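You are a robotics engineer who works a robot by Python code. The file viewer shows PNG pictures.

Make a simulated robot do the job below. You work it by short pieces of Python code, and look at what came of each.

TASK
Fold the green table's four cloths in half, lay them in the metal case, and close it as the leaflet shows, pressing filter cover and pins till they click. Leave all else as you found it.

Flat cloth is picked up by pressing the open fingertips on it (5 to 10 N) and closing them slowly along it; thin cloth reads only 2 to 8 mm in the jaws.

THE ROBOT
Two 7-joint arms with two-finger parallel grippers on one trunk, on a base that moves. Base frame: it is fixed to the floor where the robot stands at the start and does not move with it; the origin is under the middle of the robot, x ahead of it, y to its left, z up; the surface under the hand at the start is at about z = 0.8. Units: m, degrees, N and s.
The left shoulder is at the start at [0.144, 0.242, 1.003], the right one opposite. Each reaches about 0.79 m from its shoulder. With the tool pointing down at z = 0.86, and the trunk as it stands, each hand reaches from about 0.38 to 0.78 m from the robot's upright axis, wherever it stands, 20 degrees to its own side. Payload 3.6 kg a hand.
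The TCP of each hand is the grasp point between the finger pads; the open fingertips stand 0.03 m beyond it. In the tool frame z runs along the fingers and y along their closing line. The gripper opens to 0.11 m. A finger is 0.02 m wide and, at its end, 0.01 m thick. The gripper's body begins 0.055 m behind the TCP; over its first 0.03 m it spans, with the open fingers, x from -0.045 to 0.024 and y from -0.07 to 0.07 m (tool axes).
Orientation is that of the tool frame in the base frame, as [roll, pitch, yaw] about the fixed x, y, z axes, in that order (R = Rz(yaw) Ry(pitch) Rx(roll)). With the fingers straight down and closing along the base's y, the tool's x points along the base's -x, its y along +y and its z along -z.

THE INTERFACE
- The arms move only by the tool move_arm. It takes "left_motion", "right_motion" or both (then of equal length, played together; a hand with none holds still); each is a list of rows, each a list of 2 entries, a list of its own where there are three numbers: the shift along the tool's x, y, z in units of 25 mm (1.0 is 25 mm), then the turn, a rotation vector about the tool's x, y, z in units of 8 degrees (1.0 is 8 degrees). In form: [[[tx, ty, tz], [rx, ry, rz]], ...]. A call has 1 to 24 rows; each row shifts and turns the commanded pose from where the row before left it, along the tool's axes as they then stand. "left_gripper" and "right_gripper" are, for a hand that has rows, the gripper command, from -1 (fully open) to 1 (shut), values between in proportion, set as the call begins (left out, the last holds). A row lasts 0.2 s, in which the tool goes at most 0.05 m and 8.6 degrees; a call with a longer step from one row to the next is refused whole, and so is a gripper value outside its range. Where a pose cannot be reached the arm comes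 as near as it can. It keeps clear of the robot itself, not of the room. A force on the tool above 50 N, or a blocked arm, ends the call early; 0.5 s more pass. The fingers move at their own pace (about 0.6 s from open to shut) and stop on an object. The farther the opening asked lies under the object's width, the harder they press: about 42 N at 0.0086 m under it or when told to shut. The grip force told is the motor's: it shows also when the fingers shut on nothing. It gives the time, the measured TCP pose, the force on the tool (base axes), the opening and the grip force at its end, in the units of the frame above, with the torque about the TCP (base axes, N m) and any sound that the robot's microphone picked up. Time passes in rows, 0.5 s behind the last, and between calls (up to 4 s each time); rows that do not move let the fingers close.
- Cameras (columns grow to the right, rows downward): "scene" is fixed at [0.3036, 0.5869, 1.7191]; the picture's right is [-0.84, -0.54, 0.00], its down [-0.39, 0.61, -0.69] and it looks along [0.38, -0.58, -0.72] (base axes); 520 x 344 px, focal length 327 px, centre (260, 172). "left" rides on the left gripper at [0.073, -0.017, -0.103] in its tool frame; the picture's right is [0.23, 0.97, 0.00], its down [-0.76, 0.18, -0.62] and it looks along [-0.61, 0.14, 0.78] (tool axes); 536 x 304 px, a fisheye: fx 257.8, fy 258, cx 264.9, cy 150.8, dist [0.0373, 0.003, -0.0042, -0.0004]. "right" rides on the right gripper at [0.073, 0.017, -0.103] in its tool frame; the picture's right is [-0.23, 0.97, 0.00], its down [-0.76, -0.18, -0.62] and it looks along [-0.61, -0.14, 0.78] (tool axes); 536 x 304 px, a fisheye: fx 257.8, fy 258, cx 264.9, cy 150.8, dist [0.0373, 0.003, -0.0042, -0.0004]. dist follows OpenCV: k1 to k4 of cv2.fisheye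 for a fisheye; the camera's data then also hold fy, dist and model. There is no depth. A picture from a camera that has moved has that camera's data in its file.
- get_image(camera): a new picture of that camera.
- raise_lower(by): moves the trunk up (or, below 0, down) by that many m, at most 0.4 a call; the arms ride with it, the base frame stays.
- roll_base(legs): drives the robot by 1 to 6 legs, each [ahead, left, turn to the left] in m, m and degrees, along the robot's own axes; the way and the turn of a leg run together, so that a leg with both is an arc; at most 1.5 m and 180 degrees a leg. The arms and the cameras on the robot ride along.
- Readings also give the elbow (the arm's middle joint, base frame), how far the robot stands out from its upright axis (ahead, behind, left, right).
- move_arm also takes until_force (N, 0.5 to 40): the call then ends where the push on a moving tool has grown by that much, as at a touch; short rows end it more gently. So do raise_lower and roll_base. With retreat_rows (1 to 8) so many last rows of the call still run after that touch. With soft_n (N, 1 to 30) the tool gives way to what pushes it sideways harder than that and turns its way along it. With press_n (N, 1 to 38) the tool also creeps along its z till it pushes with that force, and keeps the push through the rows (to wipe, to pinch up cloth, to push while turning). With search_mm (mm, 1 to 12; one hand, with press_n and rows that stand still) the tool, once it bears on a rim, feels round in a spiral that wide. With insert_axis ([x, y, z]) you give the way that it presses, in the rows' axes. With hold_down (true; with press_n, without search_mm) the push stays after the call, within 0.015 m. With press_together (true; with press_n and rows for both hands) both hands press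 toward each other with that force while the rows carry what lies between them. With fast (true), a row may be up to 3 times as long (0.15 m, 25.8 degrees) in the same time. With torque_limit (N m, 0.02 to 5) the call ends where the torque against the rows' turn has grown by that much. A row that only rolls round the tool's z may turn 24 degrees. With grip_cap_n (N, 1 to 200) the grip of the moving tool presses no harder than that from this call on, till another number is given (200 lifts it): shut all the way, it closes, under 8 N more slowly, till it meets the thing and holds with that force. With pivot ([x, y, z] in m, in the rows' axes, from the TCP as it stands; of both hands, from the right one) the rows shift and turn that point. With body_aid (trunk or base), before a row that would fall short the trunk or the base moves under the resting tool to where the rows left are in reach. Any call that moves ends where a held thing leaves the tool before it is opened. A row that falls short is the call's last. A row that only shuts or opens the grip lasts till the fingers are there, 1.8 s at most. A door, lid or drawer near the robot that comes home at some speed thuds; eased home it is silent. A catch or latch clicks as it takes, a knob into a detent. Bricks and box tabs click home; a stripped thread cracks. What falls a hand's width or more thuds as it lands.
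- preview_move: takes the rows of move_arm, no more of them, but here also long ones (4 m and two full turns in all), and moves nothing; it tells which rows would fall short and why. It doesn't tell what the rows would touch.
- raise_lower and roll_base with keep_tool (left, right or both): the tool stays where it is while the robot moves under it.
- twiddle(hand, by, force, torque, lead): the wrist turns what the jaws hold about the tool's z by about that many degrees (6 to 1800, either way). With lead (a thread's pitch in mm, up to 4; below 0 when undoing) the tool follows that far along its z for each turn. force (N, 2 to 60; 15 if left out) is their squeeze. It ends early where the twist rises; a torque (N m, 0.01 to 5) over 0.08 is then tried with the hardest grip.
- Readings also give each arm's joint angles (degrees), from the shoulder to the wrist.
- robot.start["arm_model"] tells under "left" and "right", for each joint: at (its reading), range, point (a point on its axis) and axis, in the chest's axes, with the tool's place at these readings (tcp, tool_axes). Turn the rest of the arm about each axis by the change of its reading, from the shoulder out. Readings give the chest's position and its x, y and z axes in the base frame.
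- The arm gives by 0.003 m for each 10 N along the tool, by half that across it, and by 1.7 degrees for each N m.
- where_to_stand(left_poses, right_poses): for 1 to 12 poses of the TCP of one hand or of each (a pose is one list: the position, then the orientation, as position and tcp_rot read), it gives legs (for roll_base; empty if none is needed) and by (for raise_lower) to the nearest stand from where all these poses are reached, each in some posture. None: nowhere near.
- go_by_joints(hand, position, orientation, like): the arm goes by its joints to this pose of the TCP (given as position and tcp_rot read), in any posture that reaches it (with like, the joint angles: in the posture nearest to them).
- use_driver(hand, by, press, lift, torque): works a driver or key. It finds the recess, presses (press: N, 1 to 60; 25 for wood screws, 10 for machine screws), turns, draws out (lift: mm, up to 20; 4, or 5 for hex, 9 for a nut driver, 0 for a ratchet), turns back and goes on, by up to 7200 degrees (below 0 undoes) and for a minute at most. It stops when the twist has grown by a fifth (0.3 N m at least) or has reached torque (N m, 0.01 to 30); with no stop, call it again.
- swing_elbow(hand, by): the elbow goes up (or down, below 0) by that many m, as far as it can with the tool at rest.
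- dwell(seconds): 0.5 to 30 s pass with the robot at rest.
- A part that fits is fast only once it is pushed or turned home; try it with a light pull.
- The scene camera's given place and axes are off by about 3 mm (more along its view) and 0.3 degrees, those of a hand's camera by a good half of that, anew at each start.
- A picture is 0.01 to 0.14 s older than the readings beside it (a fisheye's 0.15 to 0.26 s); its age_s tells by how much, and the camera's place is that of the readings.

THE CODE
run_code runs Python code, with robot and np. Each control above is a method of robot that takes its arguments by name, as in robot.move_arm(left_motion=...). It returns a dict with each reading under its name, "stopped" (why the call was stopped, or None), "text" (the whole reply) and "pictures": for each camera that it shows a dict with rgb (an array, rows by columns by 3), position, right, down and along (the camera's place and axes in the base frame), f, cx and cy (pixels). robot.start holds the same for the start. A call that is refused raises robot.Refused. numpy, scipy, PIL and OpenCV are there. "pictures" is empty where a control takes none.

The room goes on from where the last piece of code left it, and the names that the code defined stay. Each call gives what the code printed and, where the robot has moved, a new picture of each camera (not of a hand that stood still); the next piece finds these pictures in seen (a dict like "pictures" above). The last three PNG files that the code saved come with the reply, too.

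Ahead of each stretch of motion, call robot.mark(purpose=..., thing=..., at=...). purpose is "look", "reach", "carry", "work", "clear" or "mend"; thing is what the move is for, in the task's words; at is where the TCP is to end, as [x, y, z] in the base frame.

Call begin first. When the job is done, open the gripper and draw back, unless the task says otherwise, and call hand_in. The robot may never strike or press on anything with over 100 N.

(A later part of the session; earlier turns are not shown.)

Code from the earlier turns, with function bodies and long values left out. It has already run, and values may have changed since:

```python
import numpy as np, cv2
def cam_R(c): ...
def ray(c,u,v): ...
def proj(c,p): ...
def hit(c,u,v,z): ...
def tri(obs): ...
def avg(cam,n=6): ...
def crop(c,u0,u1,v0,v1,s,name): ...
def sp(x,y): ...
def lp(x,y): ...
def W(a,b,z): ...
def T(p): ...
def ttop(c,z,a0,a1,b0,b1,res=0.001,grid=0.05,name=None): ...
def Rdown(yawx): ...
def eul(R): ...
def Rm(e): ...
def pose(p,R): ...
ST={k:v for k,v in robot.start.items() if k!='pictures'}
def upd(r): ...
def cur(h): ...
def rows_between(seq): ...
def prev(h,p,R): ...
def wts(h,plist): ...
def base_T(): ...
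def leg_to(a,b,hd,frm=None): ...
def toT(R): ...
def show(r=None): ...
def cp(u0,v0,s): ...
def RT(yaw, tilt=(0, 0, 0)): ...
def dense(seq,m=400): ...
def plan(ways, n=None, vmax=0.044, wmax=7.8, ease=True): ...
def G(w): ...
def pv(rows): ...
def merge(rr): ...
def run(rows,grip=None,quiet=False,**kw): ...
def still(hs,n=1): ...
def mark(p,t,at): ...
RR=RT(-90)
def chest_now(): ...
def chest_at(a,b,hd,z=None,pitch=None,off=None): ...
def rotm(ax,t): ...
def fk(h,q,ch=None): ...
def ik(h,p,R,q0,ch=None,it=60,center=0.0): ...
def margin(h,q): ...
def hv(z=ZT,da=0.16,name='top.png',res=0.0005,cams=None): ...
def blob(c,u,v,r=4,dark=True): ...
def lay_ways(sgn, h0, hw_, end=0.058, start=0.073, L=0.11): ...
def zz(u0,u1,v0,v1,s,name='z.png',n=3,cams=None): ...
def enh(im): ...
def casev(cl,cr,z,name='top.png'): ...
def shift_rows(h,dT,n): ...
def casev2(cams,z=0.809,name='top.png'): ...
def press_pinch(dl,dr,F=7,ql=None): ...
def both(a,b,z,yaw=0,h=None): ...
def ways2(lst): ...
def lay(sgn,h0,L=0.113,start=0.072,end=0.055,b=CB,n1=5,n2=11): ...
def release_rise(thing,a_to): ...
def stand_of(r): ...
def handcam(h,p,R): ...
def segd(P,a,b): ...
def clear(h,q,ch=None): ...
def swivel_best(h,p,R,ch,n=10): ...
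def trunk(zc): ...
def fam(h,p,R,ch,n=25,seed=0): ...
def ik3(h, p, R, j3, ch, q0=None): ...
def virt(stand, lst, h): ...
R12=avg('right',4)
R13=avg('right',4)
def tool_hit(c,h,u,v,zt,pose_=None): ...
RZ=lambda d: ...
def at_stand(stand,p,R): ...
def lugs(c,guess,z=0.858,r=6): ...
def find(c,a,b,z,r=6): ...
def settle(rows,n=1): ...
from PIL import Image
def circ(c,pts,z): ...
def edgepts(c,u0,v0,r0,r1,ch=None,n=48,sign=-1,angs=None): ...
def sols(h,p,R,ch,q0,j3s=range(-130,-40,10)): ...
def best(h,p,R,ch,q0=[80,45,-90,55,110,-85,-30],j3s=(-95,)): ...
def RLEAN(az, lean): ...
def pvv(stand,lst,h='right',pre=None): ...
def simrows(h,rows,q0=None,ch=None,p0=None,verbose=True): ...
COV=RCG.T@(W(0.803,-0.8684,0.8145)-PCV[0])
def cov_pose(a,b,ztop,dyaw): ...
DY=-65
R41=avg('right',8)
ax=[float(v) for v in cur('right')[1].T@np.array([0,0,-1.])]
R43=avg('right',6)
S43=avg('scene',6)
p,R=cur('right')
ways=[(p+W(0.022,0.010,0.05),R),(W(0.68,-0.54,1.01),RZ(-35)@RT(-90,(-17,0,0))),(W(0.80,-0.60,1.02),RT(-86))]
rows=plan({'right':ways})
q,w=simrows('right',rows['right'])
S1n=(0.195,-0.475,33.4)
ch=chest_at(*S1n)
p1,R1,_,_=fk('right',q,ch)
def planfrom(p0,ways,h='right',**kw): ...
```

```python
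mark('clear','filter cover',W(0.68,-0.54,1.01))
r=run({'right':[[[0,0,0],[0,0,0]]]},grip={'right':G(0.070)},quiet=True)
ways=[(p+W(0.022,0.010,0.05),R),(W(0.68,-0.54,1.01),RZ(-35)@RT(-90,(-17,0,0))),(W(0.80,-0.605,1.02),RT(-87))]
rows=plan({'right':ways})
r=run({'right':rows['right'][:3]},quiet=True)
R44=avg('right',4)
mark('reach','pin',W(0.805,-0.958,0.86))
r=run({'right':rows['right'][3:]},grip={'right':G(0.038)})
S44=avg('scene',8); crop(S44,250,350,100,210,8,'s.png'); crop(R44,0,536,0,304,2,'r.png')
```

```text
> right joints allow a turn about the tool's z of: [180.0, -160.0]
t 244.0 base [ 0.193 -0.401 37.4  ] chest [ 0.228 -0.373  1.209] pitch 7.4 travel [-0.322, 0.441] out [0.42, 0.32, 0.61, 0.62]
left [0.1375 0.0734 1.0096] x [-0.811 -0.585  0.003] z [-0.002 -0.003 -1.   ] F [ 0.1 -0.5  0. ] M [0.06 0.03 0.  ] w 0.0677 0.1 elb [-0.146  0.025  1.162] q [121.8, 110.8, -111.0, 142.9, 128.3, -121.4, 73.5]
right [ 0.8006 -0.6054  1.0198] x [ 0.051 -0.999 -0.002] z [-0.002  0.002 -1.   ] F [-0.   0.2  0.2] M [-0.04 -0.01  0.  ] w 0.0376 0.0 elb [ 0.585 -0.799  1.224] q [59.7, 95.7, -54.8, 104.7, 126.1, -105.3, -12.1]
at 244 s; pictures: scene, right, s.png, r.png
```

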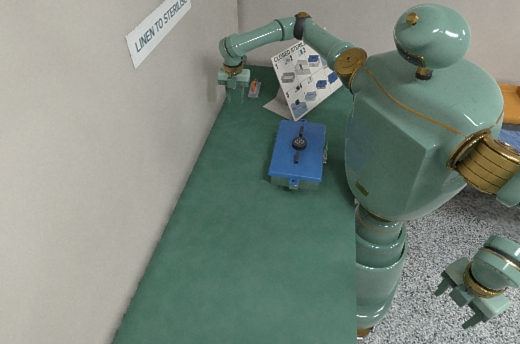

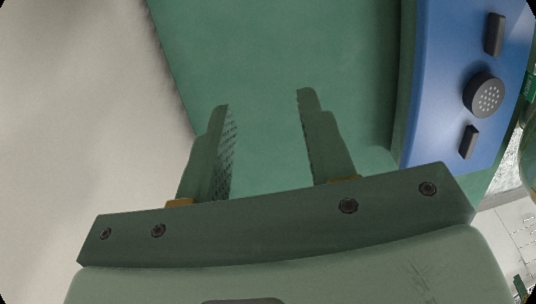

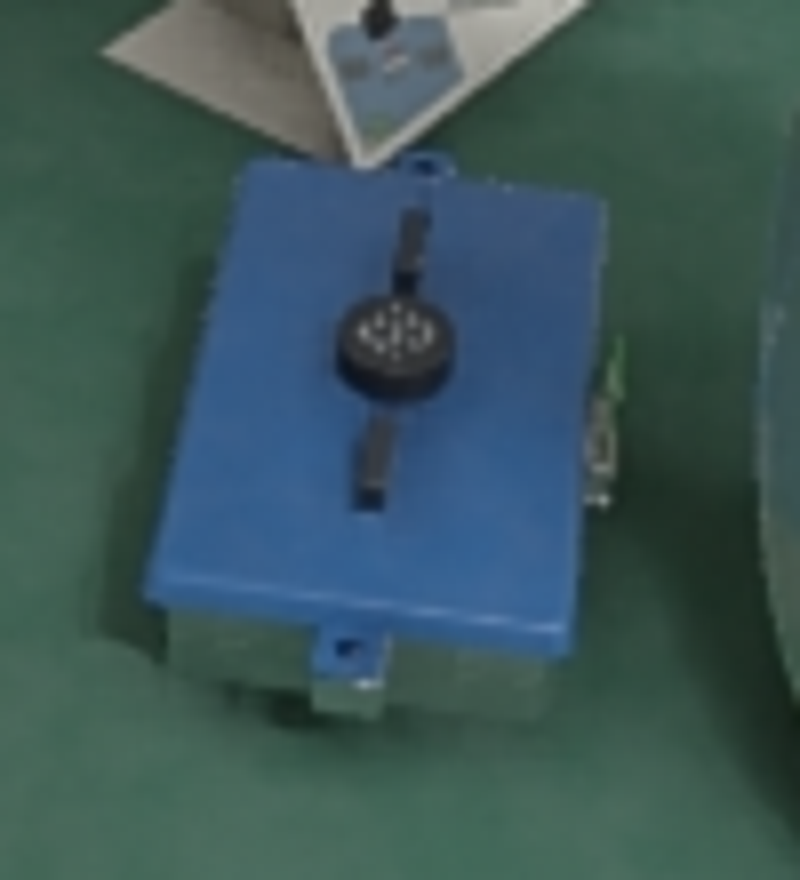

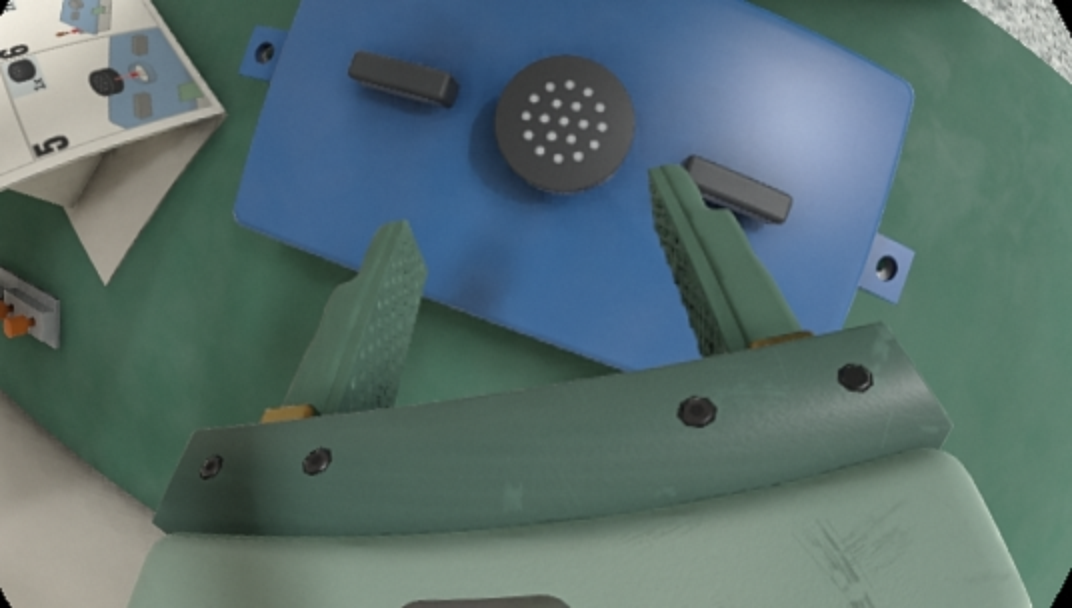

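```python
r=upd(robot.roll_base(legs=[leg_to(0.194,-0.473,34.3)])); show(r)
print(clear('right',ST['right_joint angles']))
for pin in ((0.805,-0.958),):
    rows=plan({'right':[(W(0.812,-0.82,1.0),RR),(W(pin[0]+0.002,pin[1]+0.035,0.955),RR),(W(*pin,0.905),RR)]})
    print(pv(rows)); q,w=simrows('right',rows['right'])
    for z in (0.88,0.865,0.86): 
        qq=ik('right',W(*pin,z),RR,q)[0]; print(z,np.round(qq),clear('right',qq))
```

```text
t 245.5 base [ 0.19  -0.472 34.2  ] chest [ 0.231 -0.449  1.209] pitch 7.4 travel [-0.322, 0.441] out [0.42, 0.31, 0.61, 0.62]
left [0.1643 0.0024 1.0098] x [-0.842 -0.54   0.003] z [-0.003 -0.002 -1.   ] F [ 0.2 -0.6  0. ] M [0.07 0.04 0.01] w 0.0677 0.1 elb [-0.12  -0.031  1.162] q [121.8, 110.7, -111.0, 142.9, 128.3, -121.4, 73.5]
right [ 0.7895 -0.7114  1.0197] x [-0.003 -1.     0.   ] z [-0.002  0.    -1.   ] F [ 0.2 -0.2  0.2] M [0.01 0.03 0.01] w 0.0376 0.1 elb [ 0.564 -0.892  1.224] q [59.7, 95.7, -54.8, 104.9, 126.0, -105.3, -11.9]
(np.float64(0.073), 'cam')
(9, 'every row is in reach')
   [ 0.795 -0.728  1.018] [  60   97  -56  102  126 -104  -16] 0.0 [ 0.56 -0.9   1.23] 0.07 cam
   [ 0.803 -0.759  1.014] [  59   99  -58   98  126 -101  -24] 0.0 [ 0.55 -0.9   1.23] 0.066 body
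   [ 0.81  -0.796  1.006] [ 59 101 -61  93 126 -97 -32] 0.0 [ 0.54 -0.9   1.24] 0.042 body
   [ 0.812 -0.831  0.997] [ 59 102 -65  88 126 -94 -40] 0.0 [ 0.54 -0.91  1.24] 0.037 body
   [ 0.811 -0.868  0.985] [ 59 104 -69  83 127 -89 -49] 0.0 [ 0.53 -0.91  1.24] 0.036 body
   [ 0.808 -0.903  0.968] [ 59 104 -74  78 128 -85 -58] 0.0 [ 0.53 -0.91  1.24] 0.034 body
   [ 0.807 -0.931  0.947] [ 59 103 -79  72 129 -81 -65] 0.0 [ 0.54 -0.91  1.24] 0.044 body
   [ 0.806 -0.95   0.921] [ 59 100 -84  67 131 -76 -72] 0.0 [ 0.54 -0.91  1.23] 0.057 fore
   [ 0.805 -0.958  0.905] [ 59  99 -86  63 133 -73 -76] 0.0 [ 0.55 -0.9   1.22] 0.047 fore
0.88 [ 58.  96. -90.  61. 134. -69. -79.] (np.float64(0.032), 'fore')
0.865 [ 57.  94. -92.  59. 135. -67. -81.] (np.float64(0.022), 'fore')
0.86 [ 57.  94. -92.  58. 136. -66. -81.] (np.float64(0.019), 'fore')
at 246 s; pictures: scene, right, left
```

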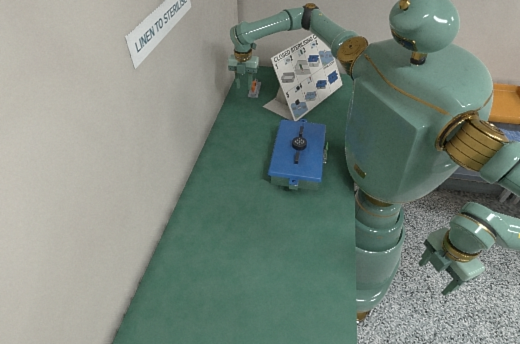

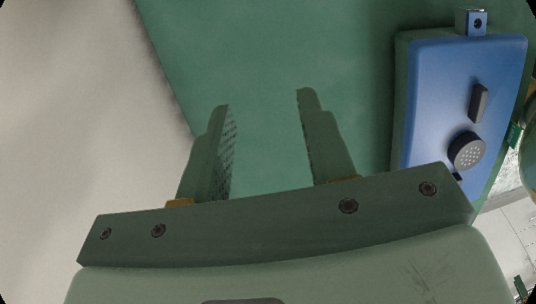

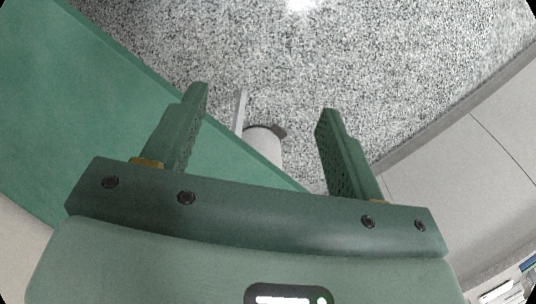

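```python
rows=settle(plan({'right':[(W(0.815,-0.82,1.0),RR),(W(0.809,-0.925,0.955),RR),(W(0.805,-0.958,0.90),RR)]},vmax=0.04))
r=run(rows); print(clear('right',ST['right_joint angles']))
R45=avg('right',8); crop(R45,215,315,15,135,8,'r.png'); S45=avg('scene',6); crop(S45,215,325,20,130,8,'s.png')
```

```text
> right joints allow a turn about the tool's z of: [250.0, -90.0]
t 248.1 base [ 0.19  -0.472 34.2  ] chest [ 0.231 -0.449  1.209] pitch 7.4 travel [-0.322, 0.441] out [0.3, 0.31, 0.61, 0.82]
left [0.164  0.0028 1.0095] x [-0.842 -0.54   0.003] z [-0.002 -0.003 -1.   ] F [ 0.1 -0.6 -0.1] M [0.08 0.03 0.  ] w 0.0677 0.0 elb [-0.12  -0.031  1.162] q [121.8, 110.8, -111.0, 142.9, 128.3, -121.4, 73.5]
right [ 0.8039 -0.9585  0.9001] x [-0. -1.  0.] z [-0.002  0.    -1.   ] F [-0.  -0.1  0.3] M [ 0.01 -0.    0.01] w 0.0376 0.1 elb [ 0.551 -0.902  1.219] q [56.5, 98.4, -85.8, 63.1, 133.7, -72.0, -76.9]
(np.float64(0.045), 'fore')
at 248 s; pictures: scene, right, r.png, s.png
```

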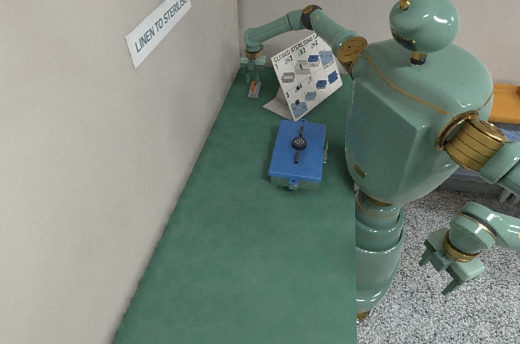

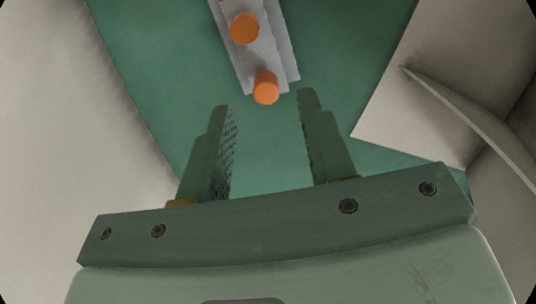

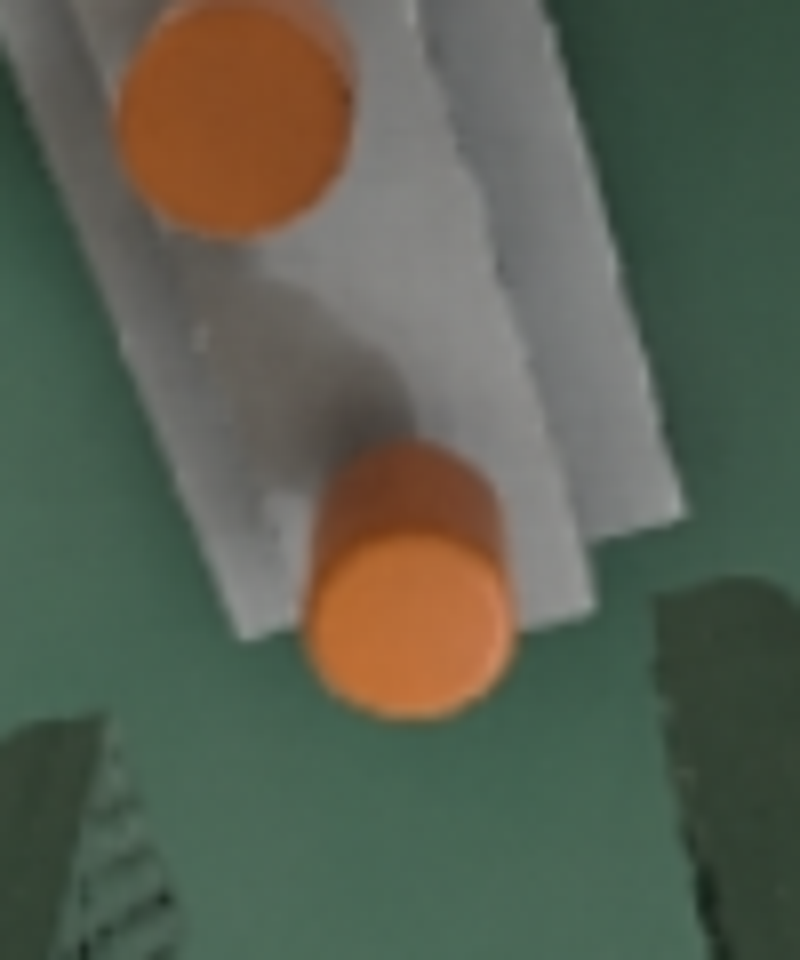

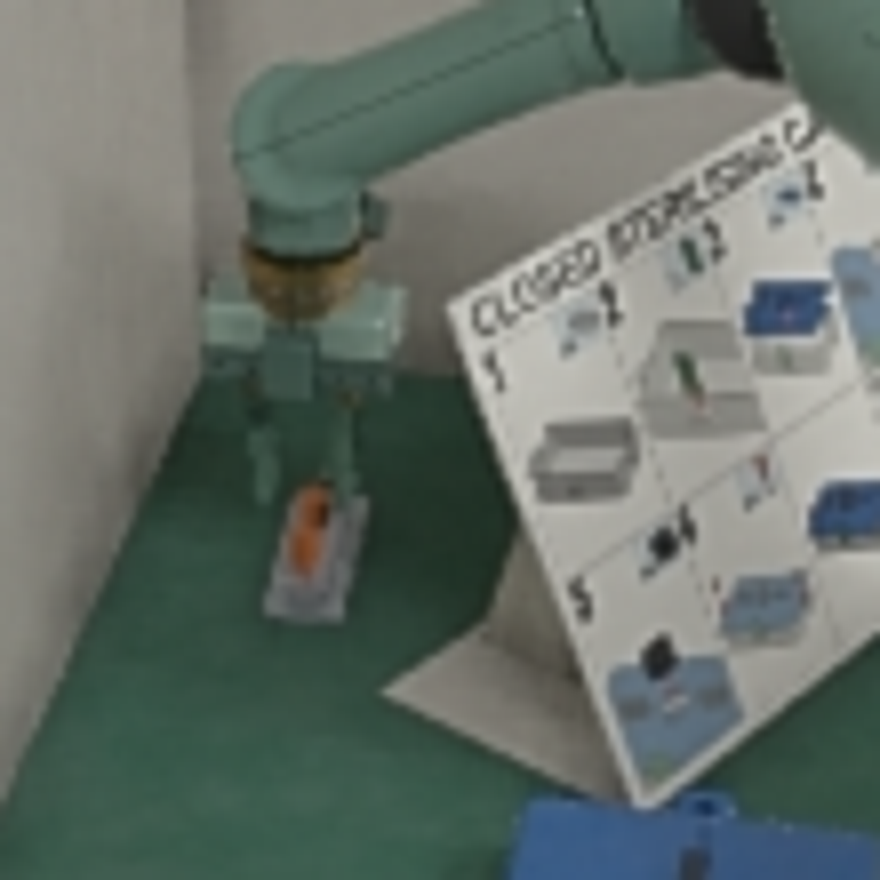

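```python
f=cp(215,15,8)
P1=[f(*p) for p in [(304,626),(335,558),(411,530),(487,558),(518,626),(488,695),(411,722),(335,695)]]
P2=[f(*p) for p in [(115,125),(148,42),(234,8),(318,42),(353,120),(318,205),(234,240),(150,208)]]
for z in (0.842,0.846,0.85,0.854): print(z,circ(R45,P1,z),circ(R45,P2,z))
for z in (0.846,0.85):
    A=T(hit(R45,*f(411,530),z))
    print(z,[(zb,np.round(T(hit(R45,*f(413,438),zb))-A,4)[:2].tolist()) for zb in (z-0.016,z-0.02,z-0.024)])
p_,res=tri([(R45,*f(411,626)),(R12,528/2-0.25,96/2-0.25),(R13,564/2-0.25,278/2-0.25)]); print(np.round(T(p_),4),res)
crop(R44,0,45,125,185,16,'r.png')
```

```text
0.842 (array([ 0.8045, -0.9544]), np.float64(0.0184), np.float64(5e-05)) (array([ 0.808, -1.   ]), np.float64(0.0184), np.float64(7e-05))
0.846 (array([ 0.8041, -0.9563]), np.float64(0.018), np.float64(5e-05)) (array([ 0.8075, -1.0007]), np.float64(0.0179), np.float64(7e-05))
0.85 (array([ 0.8037, -0.9582]), np.float64(0.0175), np.float64(5e-05)) (array([ 0.807 , -1.0015]), np.float64(0.0175), np.float64(7e-05))
0.854 (array([ 0.8033, -0.9601]), np.float64(0.017), np.float64(5e-05)) (array([ 0.8065, -1.0022]), np.float64(0.017), np.float64(6e-05))
0.846 [(0.83, [-0.0007, -0.0019]), (0.826, [-0.0004, -0.0005]), (0.822, [-0.0001, 0.001])]
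0.85 [(0.834, [-0.0007, -0.0017]), (0.83, [-0.0003, -0.0003]), (0.826, [-0.0, 0.0012])]
[ 0.8049 -0.9579  0.8484] [array([-1.7,  0. ]), array([ 1.3, -0.1]), array([-0.3,  0.1])]
at 248 s; pictures: r.png
```

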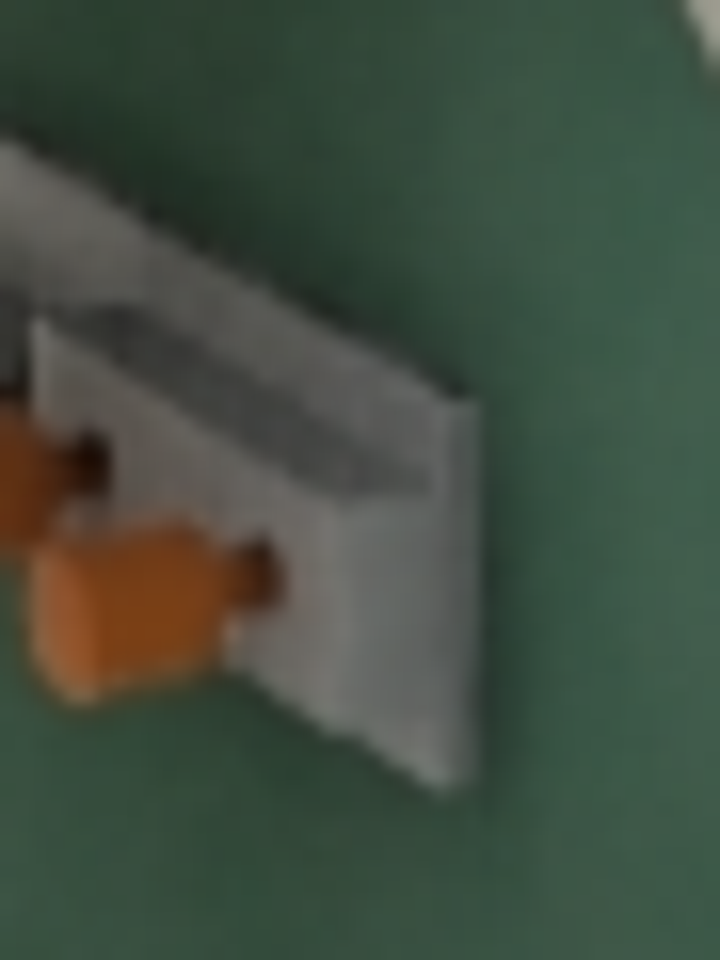

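```python
r=run({'right':shift_rows('right',[0.0001,0.002,-0.039],4)},quiet=True)
print(clear('right',ST['right_joint angles']))
r=run({'right':[[[0,0,0],[0,0,0]]]},grip={'right':1.0},grip_cap_n=30)
R46=avg('right',8); crop(R46,215,315,60,160,9,'r.png'); PP1=cur('right')
```

```text
(np.float64(0.021), 'fore')
  > right joints allow a turn about the tool's z of: [250.0, -90.0]
t 250.6 base [ 0.19  -0.472 34.2  ] chest [ 0.231 -0.449  1.209] pitch 7.4 travel [-0.322, 0.441] out [0.3, 0.31, 0.61, 0.82]
left [0.1641 0.0028 1.0095] x [-0.842 -0.54   0.003] z [-0.002 -0.003 -1.   ] F [ 0.2 -0.6 -0.1] M [0.08 0.03 0.  ] w 0.0677 0.0 elb [-0.12  -0.031  1.162] q [121.8, 110.7, -111.0, 142.9, 128.3, -121.4, 73.5]
right [ 0.8042 -0.9556  0.8614] x [ 0.002 -1.     0.   ] z [-0.002 -0.    -1.   ] F [ 0.3 -0.   0.1] M [-0.01  0.04  0.01] w 0.0167 27.5 elb [ 0.565 -0.892  1.202] q [54.3, 94.0, -89.8, 59.4, 135.7, -65.7, -81.1]
at 251 s; pictures: scene, right, r.png
```

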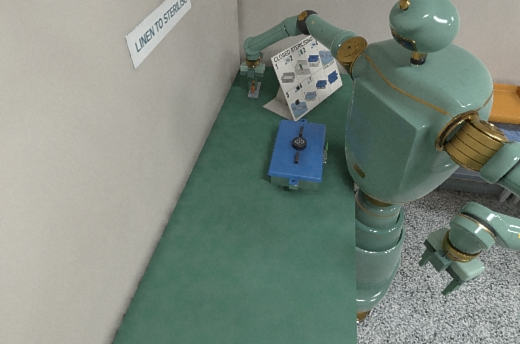

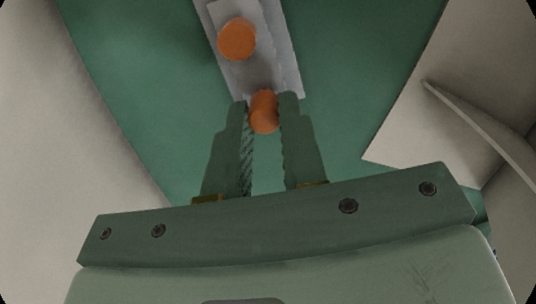

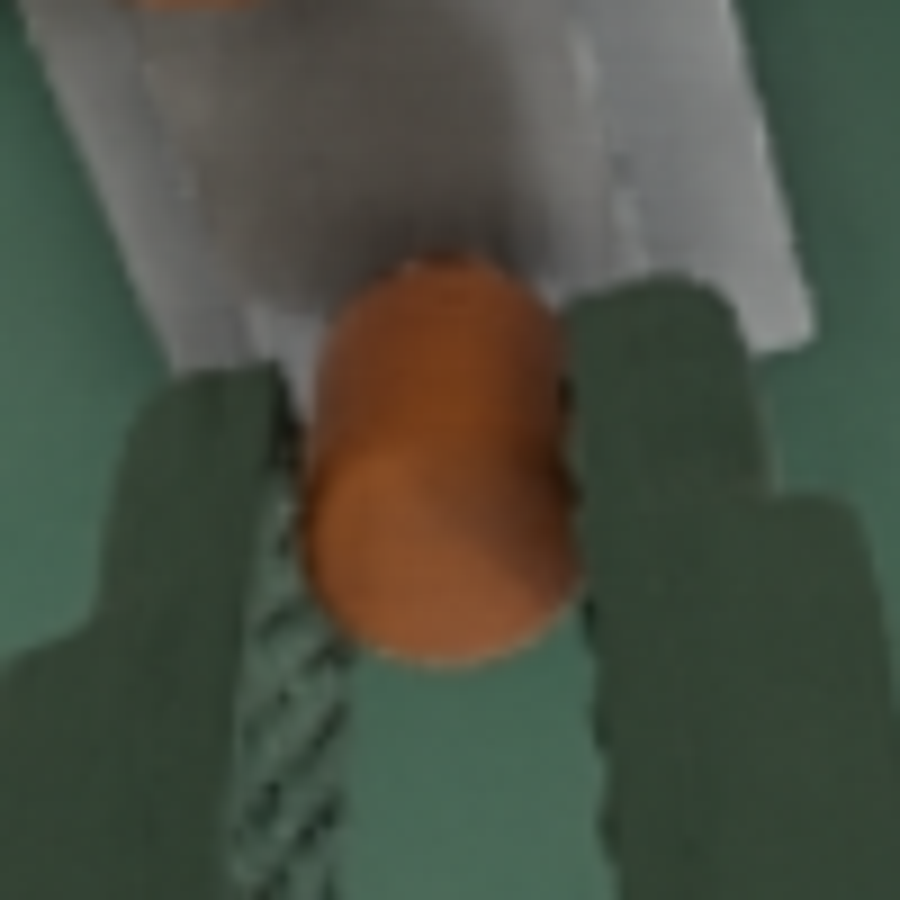

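```python
RPG=PP1[1]; p0=T(PP1[0])
ways=[(W(p0[0],p0[1],0.90),RPG),(W(0.809,-0.925,0.955),RR),(W(0.815,-0.82,1.0),RR),(W(0.79,-0.70,1.0),RR),(W(0.63,-0.45,0.985),RR),(W(0.531,-0.357,0.955),RR)]
rows=plan({'right':ways}); print(pv(rows)); q,w=simrows('right',rows['right'])
for z in (0.92,0.90): print(np.round(ik('right',W(0.531,-0.355,z),RR,q)[0]))
print(pv(plan({'right':ways+[(W(0.531,-0.355,0.895),RR)]})))
ways2=ways[:4]+[(W(0.65,-0.68,0.985),RR),(W(0.535,-0.705,0.955),RR),(W(0.535,-0.705,0.895),RR)]
rows=plan({'right':ways2}); print(pv(rows)); q,w=simrows('right',rows['right'])
```

```text
(21, 'every row is in reach')
   [ 0.804 -0.956  0.88 ] [ 55  96 -88  61 134 -69 -79] 0.0 [ 0.56 -0.9   1.21] 0.032 fore
   [ 0.805 -0.954  0.912] [ 57 100 -84  65 133 -74 -74] 0.0 [ 0.55 -0.9   1.22] 0.052 fore
   [ 0.808 -0.932  0.948] [ 58 102 -77  71 130 -81 -66] 0.0 [ 0.54 -0.91  1.24] 0.046 body
   [ 0.811 -0.904  0.971] [ 58 103 -72  77 128 -86 -58] 0.0 [ 0.53 -0.91  1.24] 0.037 body
   [ 0.814 -0.866  0.99 ] [ 58 103 -67  83 127 -91 -49] 0.0 [ 0.54 -0.91  1.24] 0.039 body
   [ 0.815 -0.826  1.   ] [ 58 102 -62  88 126 -94 -40] 0.0 [ 0.54 -0.91  1.24] 0.04 body
   [ 0.812 -0.788  1.   ] [ 57 100 -60  93 125 -96 -32] 0.0 [ 0.55 -0.9   1.24] 0.048 body
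   [ 0.805 -0.748  1.   ] [ 57  97 -58  99 124 -98 -23] 0.0 [ 0.56 -0.9   1.23] 0.067 cam
   [ 0.793 -0.71   1.   ] [  57   94  -56  104  123 -101  -14] 0.0 [ 0.57 -0.89  1.22] 0.069 cam
   [ 0.779 -0.674  1.   ] [  58   91  -54  108  122 -104   -6] 0.0 [ 0.58 -0.88  1.21] 0.087 cam
   [ 0.763 -0.639  0.999] [  58   88  -53  113  122 -107    4] 0.0 [ 0.59 -0.87  1.2 ] 0.106 fore
   [ 0.743 -0.604  0.998] [  60   83  -53  117  122 -111   13] 0.0 [ 0.6  -0.86  1.18] 0.093 upper
   [ 0.722 -0.569  0.996] [  61   78  -54  121  122 -115   23] 0.0 [ 0.62 -0.84  1.17] 0.079 upper
   [ 0.699 -0.536  0.994] [  64   73  -56  124  123 -119   33] 0.0 [ 0.63 -0.82  1.16] 0.067 upper
   [ 0.675 -0.504  0.991] [  66   67  -59  127  123 -122   43] 0.0 [ 0.65 -0.79  1.14] 0.061 upper
   [ 0.65  -0.473  0.988] [  69   60  -63  128  123 -124   52] 0.0 [ 0.66 -0.76  1.13] 0.07 upper
   [ 0.624 -0.444  0.984] [  71   54  -67  129  123 -125   60] 0.0 [ 0.67 -0.73  1.13] 0.091 upper
   [ 0.598 -0.416  0.978] [  73   47  -70  129  122 -126   67] 0.0 [ 0.68 -0.69  1.12] 0.12 upper
   [ 0.57  -0.39   0.969] [  73   40  -74  129  120 -126   73] 0.0 [ 0.68 -0.65  1.11] 0.152 upper
   [ 0.545 -0.368  0.96 ] [  74   34  -77  127  118 -126   78] 0.0 [ 0.68 -0.62  1.1 ] 0.18 upper
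   [ 0.531 -0.357  0.955] [  74   31  -78  126  117 -126   80] 0.0 [ 0.68 -0.6   1.1 ] 0.195 upper
[  67.   31.  -78.  124.  110. -125.   77.]
[  63.   31.  -78.  123.  106. -124.   74.]
(26, 'every row is in reach')
(21, 'right hand would fall short: row 16, 17, 18 (row 16: joint 4 at its end (1 is at the shoulder); short by 0.01 m and 0.0 degrees; the last pose is in reach with the trunk moved by 0.05 m; with body_aid the robot looks for a place from which the rows are in reach)')
   [ 0.804 -0.956  0.877] [ 55  96 -88  61 134 -68 -79] 0.0 [ 0.56 -0.9   1.21] 0.03 fore
   [ 0.804 -0.955  0.905] [ 57  99 -85  64 133 -73 -76] 0.0 [ 0.55 -0.9   1.22] 0.047 fore
   [ 0.807 -0.941  0.937] [ 58 102 -79  69 131 -79 -69] 0.0 [ 0.54 -0.91  1.23] 0.049 body
   [ 0.81  -0.918  0.961] [ 58 103 -75  74 129 -83 -62] 0.0 [ 0.53 -0.91  1.24] 0.04 body
   [ 0.813 -0.89   0.979] [ 58 104 -70  79 128 -88 -55] 0.0 [ 0.53 -0.91  1.24] 0.037 body
   [ 0.815 -0.857  0.993] [ 58 103 -66  84 127 -92 -46] 0.0 [ 0.54 -0.91  1.24] 0.039 body
   [ 0.815 -0.823  1.   ] [ 58 102 -62  89 126 -95 -39] 0.0 [ 0.54 -0.91  1.24] 0.04 body
   [ 0.814 -0.787  1.   ] [ 57  99 -60  93 125 -97 -32] 0.0 [ 0.55 -0.9   1.23] 0.051 body
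   [ 0.811 -0.746  1.   ] [  57   96  -57   97  124 -100  -23] 0.0 [ 0.56 -0.89  1.22] 0.074 cam
   [ 0.803 -0.713  1.   ] [  58   93  -55  101  123 -102  -15] 0.0 [ 0.57 -0.89  1.22] 0.075 cam
   [ 0.783 -0.698  1.   ] [  57   94  -56  107  123 -101  -11] 0.0 [ 0.57 -0.89  1.22] 0.07 cam
   [ 0.754 -0.69   0.998] [ 57  98 -57 114 121 -97  -8] 0.0 [ 0.56 -0.9   1.23] 0.063 cam
   [ 0.719 -0.685  0.994] [ 56 102 -59 123 119 -93  -5] 0.0 [ 0.54 -0.91  1.25] 0.066 cam
   [ 0.682 -0.681  0.99 ] [ 56 106 -62 131 116 -88  -2] 0.0 [ 0.53 -0.91  1.26] 0.068 cam
   [ 0.648 -0.68   0.985] [ 56 110 -65 138 113 -84   0] 0.0 [ 0.51 -0.92  1.27] 0.068 cam
   [ 0.609 -0.685  0.979] [ 56 115 -69 144 107 -79   2] 0.0139 [ 0.49 -0.92  1.29] 0.066 cam
   [ 0.568 -0.695  0.972] [ 57 122 -77 144 100 -73   1] 0.0785 [ 0.45 -0.93  1.3 ] 0.054 cam
   [ 0.54  -0.704  0.962] [ 58 128 -85 144  92 -68  -1] 0.1205 [ 0.43 -0.93  1.32] 0.013 fing
   [ 0.535 -0.705  0.945] [ 57 126 -90 144  85 -67   2] 0.1172 [ 0.44 -0.93  1.31] 0.006 fing
   [ 0.535 -0.705  0.914] [ 57 119 -97 144  74 -65   7] 0.0902 [ 0.47 -0.93  1.28] 0.014 fing
   [ 0.535 -0.705  0.895] [  57  114 -101  144   69  -64   10] 0.0695 [ 0.48 -0.93  1.27] 0.023 fing
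at 251 s; pictures: scene
```

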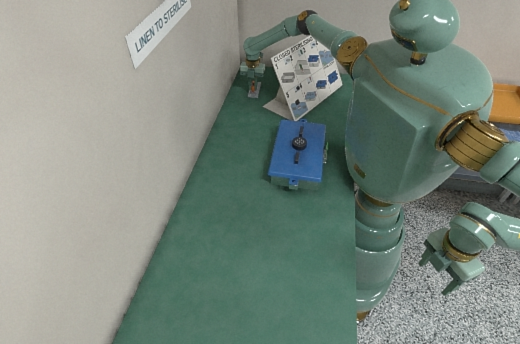

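```python
mark('carry','pin',W(0.531,-0.355,0.90))
r=run({'right':shift_rows('right',[0,0,0.03],3)})
R47=avg('right',6); crop(R47,205,325,20,150,7,'r.png'); S47=avg('scene',8); crop(S47,235,275,60,110,18,'s.png')
```

```text
> right joints allow a turn about the tool's z of: [250.0, -90.0]
t 251.6 base [ 0.19  -0.472 34.2  ] chest [ 0.231 -0.449  1.209] pitch 7.4 travel [-0.322, 0.441] out [0.3, 0.31, 0.61, 0.82]
left [0.164  0.0028 1.0095] x [-0.842 -0.54   0.003] z [-0.002 -0.003 -1.   ] F [ 0.2 -0.6 -0.1] M [0.08 0.03 0.  ] w 0.0677 0.0 elb [-0.12  -0.031  1.162] q [121.8, 110.7, -111.0, 142.9, 128.3, -121.4, 73.5]
right [ 0.8042 -0.9558  0.8918] x [-0.    -1.     0.002] z [-0.002 -0.002 -1.   ] F [-0.1  0.1  0. ] M [-0.03  0.    0.  ] w 0.0167 27.0 elb [ 0.554 -0.9    1.216] q [55.4, 97.6, -86.0, 62.8, 133.8, -70.5, -77.3]
at 252 s; pictures: scene, right, r.png, s.png
```

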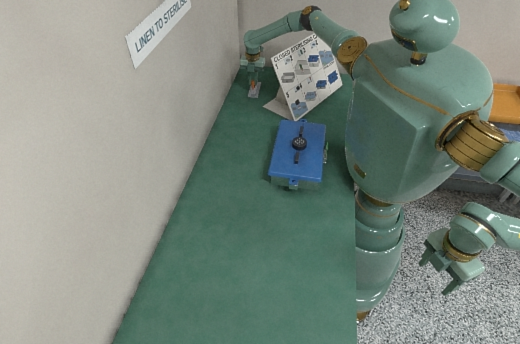

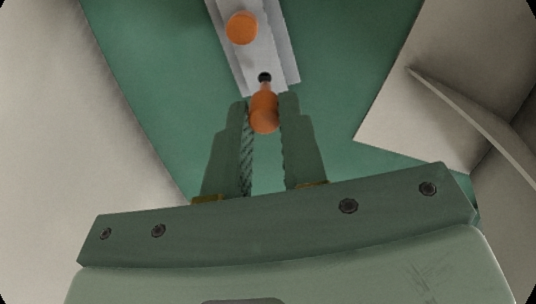

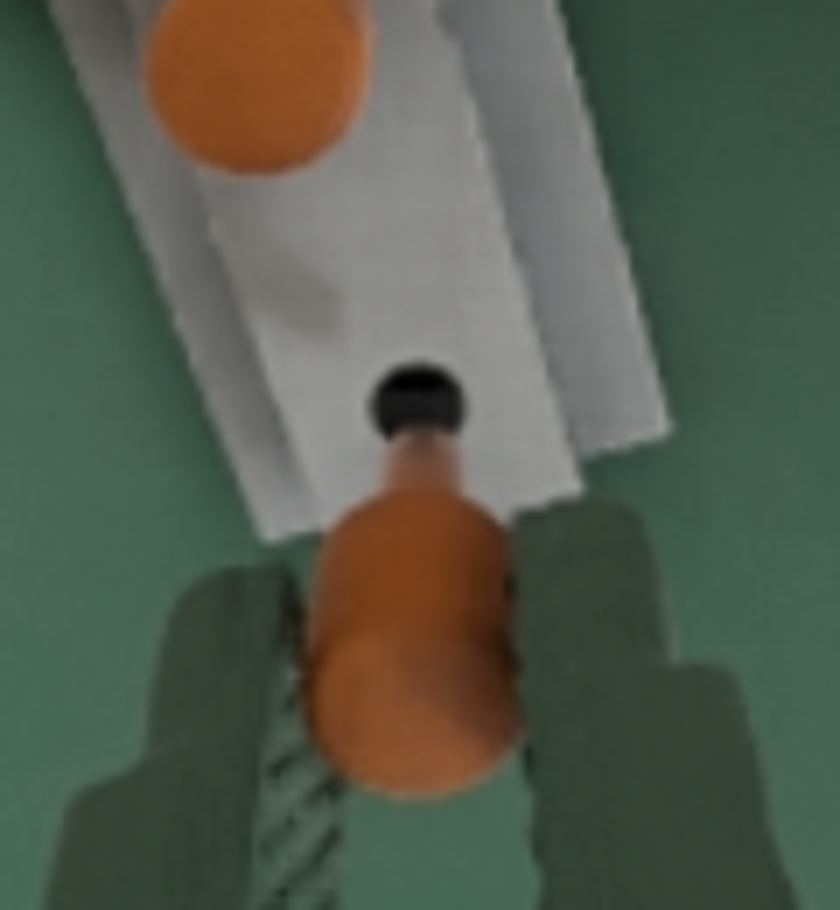

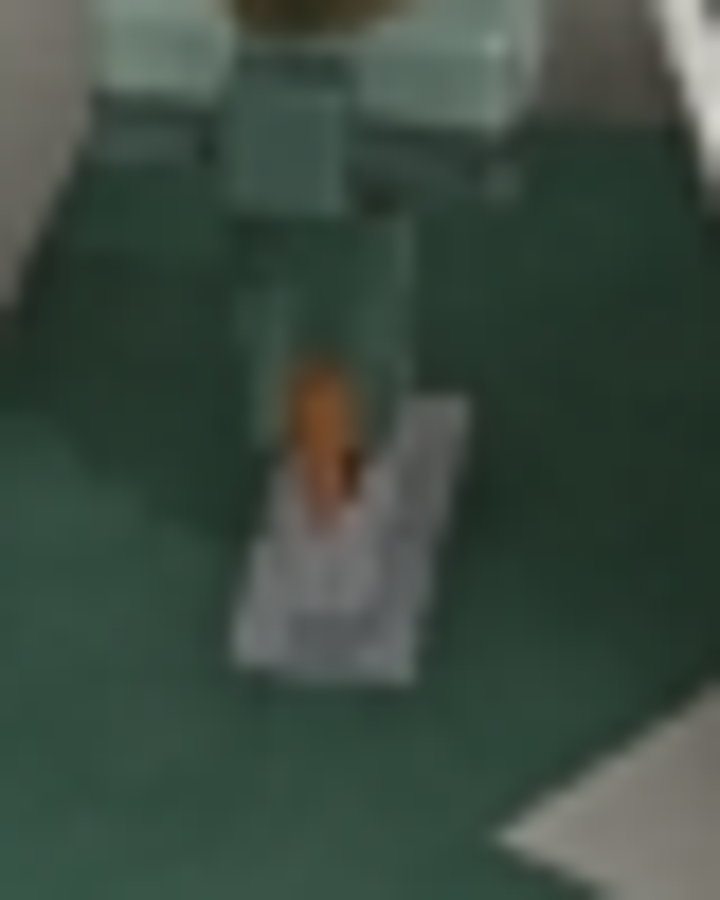

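```python
f=cp(205,20,7); p,R=cur('right')
for z in (0.812,0.815,0.818): print('hole',z,np.round(R.T@(hit(R47,*f(419,403),z)-p),4))
g=cp(215,60,9)
top=[g(*x) for x in [(305,545),(345,632),(445,668),(540,632),(582,560),(335,470)]]
for z in (0.845,0.847,0.849): c_,d_,_=circ(R46,top,z); print('top',z,d_,np.round(PP1[1].T@(W(*c_,z)-PP1[0]),4))
for zt in (0.052,0.056,0.06,0.064):
    print('tip edge',zt,np.round(R.T@(hit(R47,*f(422,425),p[2]-zt)-p),4), np.round(np.linalg.norm(hit(R47,*f(386,470),p[2]-zt)-hit(R47,*f(461,470),p[2]-zt)),4))
for zt in (0.033,0.035,0.037): print('head bottom edge',zt,np.round(R.T@(hit(R47,*f(420,488),p[2]-zt)-p),4))
ways=[(W(0.806,-0.945,0.935),RPG),(W(0.815,-0.83,1.0),RPG),(W(0.79,-0.70,1.015),RPG),(W(0.65,-0.47,1.015),RPG),(W(0.531,-0.36,0.955),RPG)]
rows=settle(plan({'right':ways})); print(pv(rows)); print(simrows('right',rows['right'],verbose=False))
```

```text
hole 0.812 [-0.0009 -0.001   0.0798]
hole 0.815 [ 0.0003 -0.0007  0.0768]
hole 0.818 [ 0.0015 -0.0004  0.0738]
top 0.845 0.0168 [ 0.     -0.0013  0.0164]
top 0.847 0.0166 [ 0.0012 -0.001   0.0144]
top 0.849 0.0163 [ 0.0024 -0.0007  0.0124]
tip edge 0.052 [0.008  0.0014 0.052 ] 0.007
tip edge 0.056 [0.0064 0.001  0.056 ] 0.0071
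tip edge 0.06 [0.0047 0.0007 0.06  ] 0.0073
tip edge 0.064 [0.0031 0.0003 0.064 ] 0.0075
head bottom edge 0.033 [0.0105 0.0018 0.033 ]
head bottom edge 0.035 [0.0096 0.0016 0.035 ]
head bottom edge 0.037 [0.0087 0.0014 0.037 ]
(22, 'every row is in reach')
(array([  71.84005161,   31.51328189,  -76.51681392,  127.02919076,
        118.16089269, -128.18712071,   81.19560551]), np.float64(0.038))
at 252 s; pictures: scene
```

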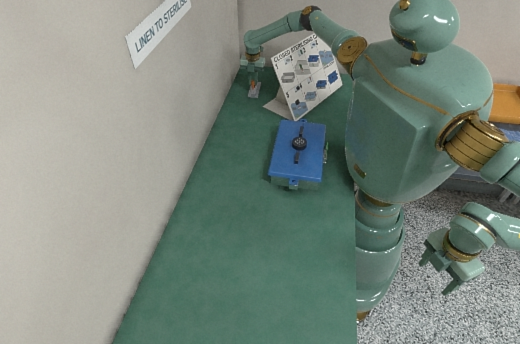

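```python
r=run(rows)
R48=avg('right',10); crop(R48,225,305,40,140,10,'r.png'); S48=avg('scene',8); crop(S48,273,313,155,195,20,'s.png')
```

```text
> right joints allow a turn about the tool's z of: [100.0, -270.0]
t 256.4 base [ 0.19  -0.472 34.2  ] chest [ 0.231 -0.448  1.208] pitch 7.4 travel [-0.322, 0.441] out [0.41, 0.31, 0.61, 0.45]
left [0.1645 0.0027 1.0095] x [-0.842 -0.54   0.003] z [-0.002 -0.003 -1.   ] F [ 0.4 -0.6 -0.1] M [0.08 0.06 0.  ] w 0.0677 0.1 elb [-0.121 -0.031  1.161] q [121.8, 110.8, -110.7, 143.0, 128.7, -121.6, 73.7]
right [ 0.5313 -0.3605  0.9549] x [ 0.007 -1.    -0.002] z [-0.     0.002 -1.   ] F [0.2 0.1 0.2] M [-0.02  0.02  0.  ] w 0.0167 26.7 elb [ 0.676 -0.607  1.097] q [73.4, 31.9, -77.9, 127.6, 117.6, -126.3, 80.4]
at 256 s; pictures: scene, right, r.png, s.png
```

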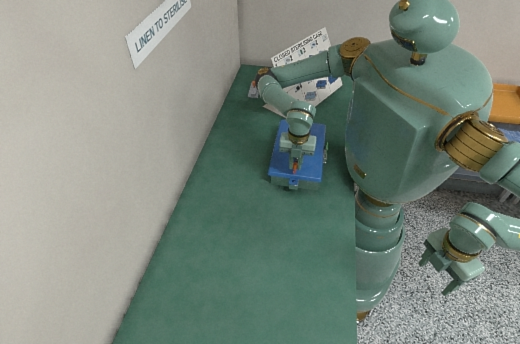

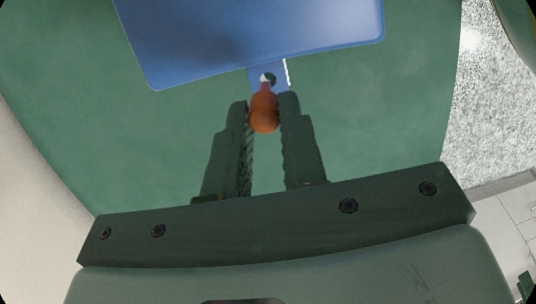

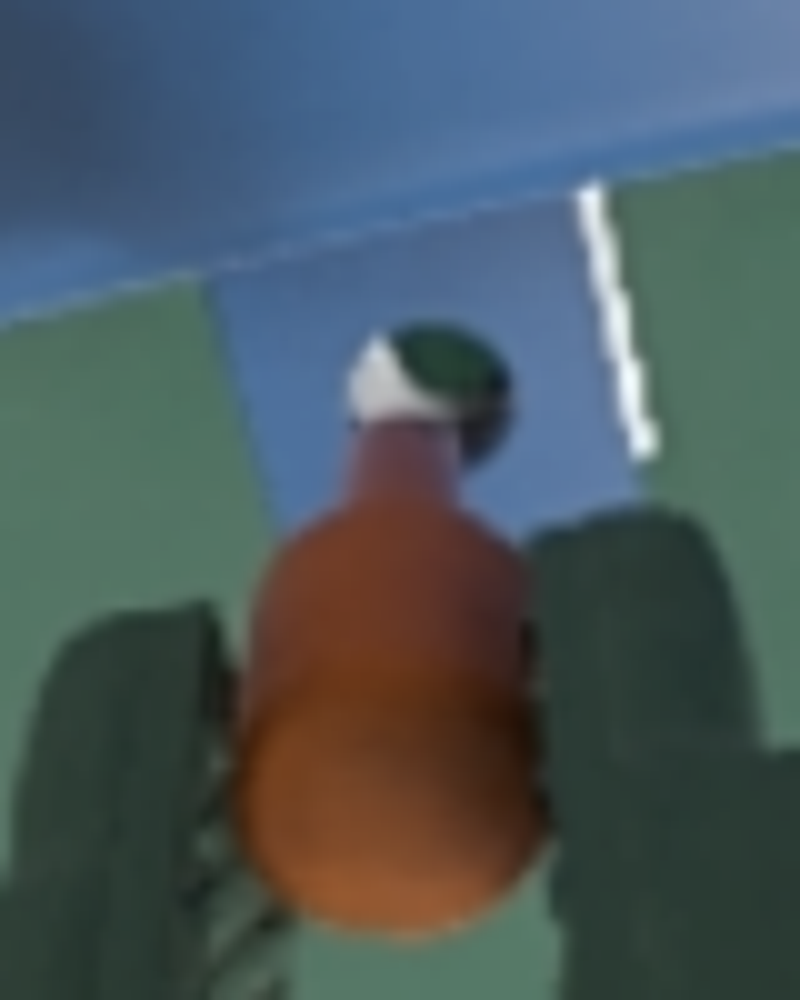

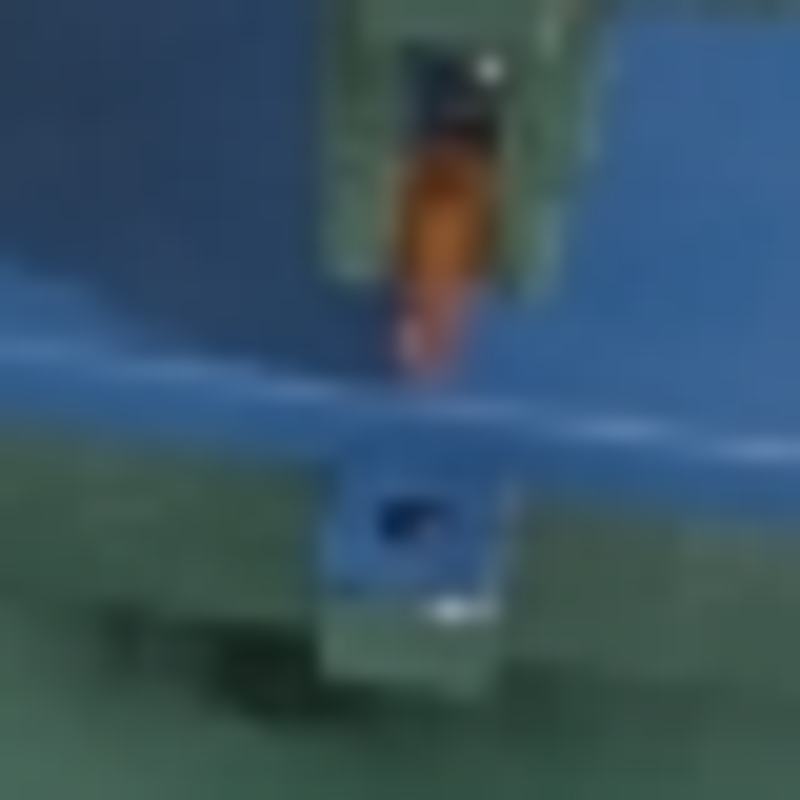

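```python
f=cp(225,40,10); p,R=cur('right')
PINAX=np.array([0.0005,-0.0005,0.061]); print('tip',np.round(T(p+R@PINAX),4))
TH=[f(*x) for x in [(347,395),(362,352),(390,328),(432,320),(478,335),(508,370),(516,405),(502,445),(470,468)]]
LH=[f(*x) for x in [(386,338),(396,362),(415,384),(450,398),(482,396),(508,380)]]
for z in (0.860,0.864,0.868): print(z,'tab',circ(R48,TH,z),'lug',circ(R48,LH,z-0.008))
# lid width as a scale
crop(R48,135,175,65,105,16,'a.png'); crop(R48,360,400,15,55,16,'b.png')
Image.fromarray(np.hstack([np.array(Image.open('a.png')),np.array(Image.open('b.png'))])).save('cmp.png')
ttop(R48,0.876,0.42,0.65,-0.47,-0.33,res=0.00025,grid=0.01,name='r.png')
ttop(R41,0.8755,0.42,0.65,-0.47,-0.33,res=0.00025,grid=0.01,name='l.png');
```

```text
tip [ 0.5318 -0.3609  0.8939]
0.86 tab (array([ 0.5315, -0.3506]), np.float64(0.014), np.float64(0.00011)) lug (array([ 0.5284, -0.3529]), np.float64(0.0123), np.float64(7e-05))
0.864 tab (array([ 0.5312, -0.3522]), np.float64(0.0137), np.float64(0.00011)) lug (array([ 0.5282, -0.3544]), np.float64(0.012), np.float64(7e-05))
0.868 tab (array([ 0.5309, -0.3539]), np.float64(0.0134), np.float64(0.00011)) lug (array([ 0.5279, -0.356 ]), np.float64(0.0118), np.float64(7e-05))
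at 256 s; pictures: cmp.png, r.png, l.png
```

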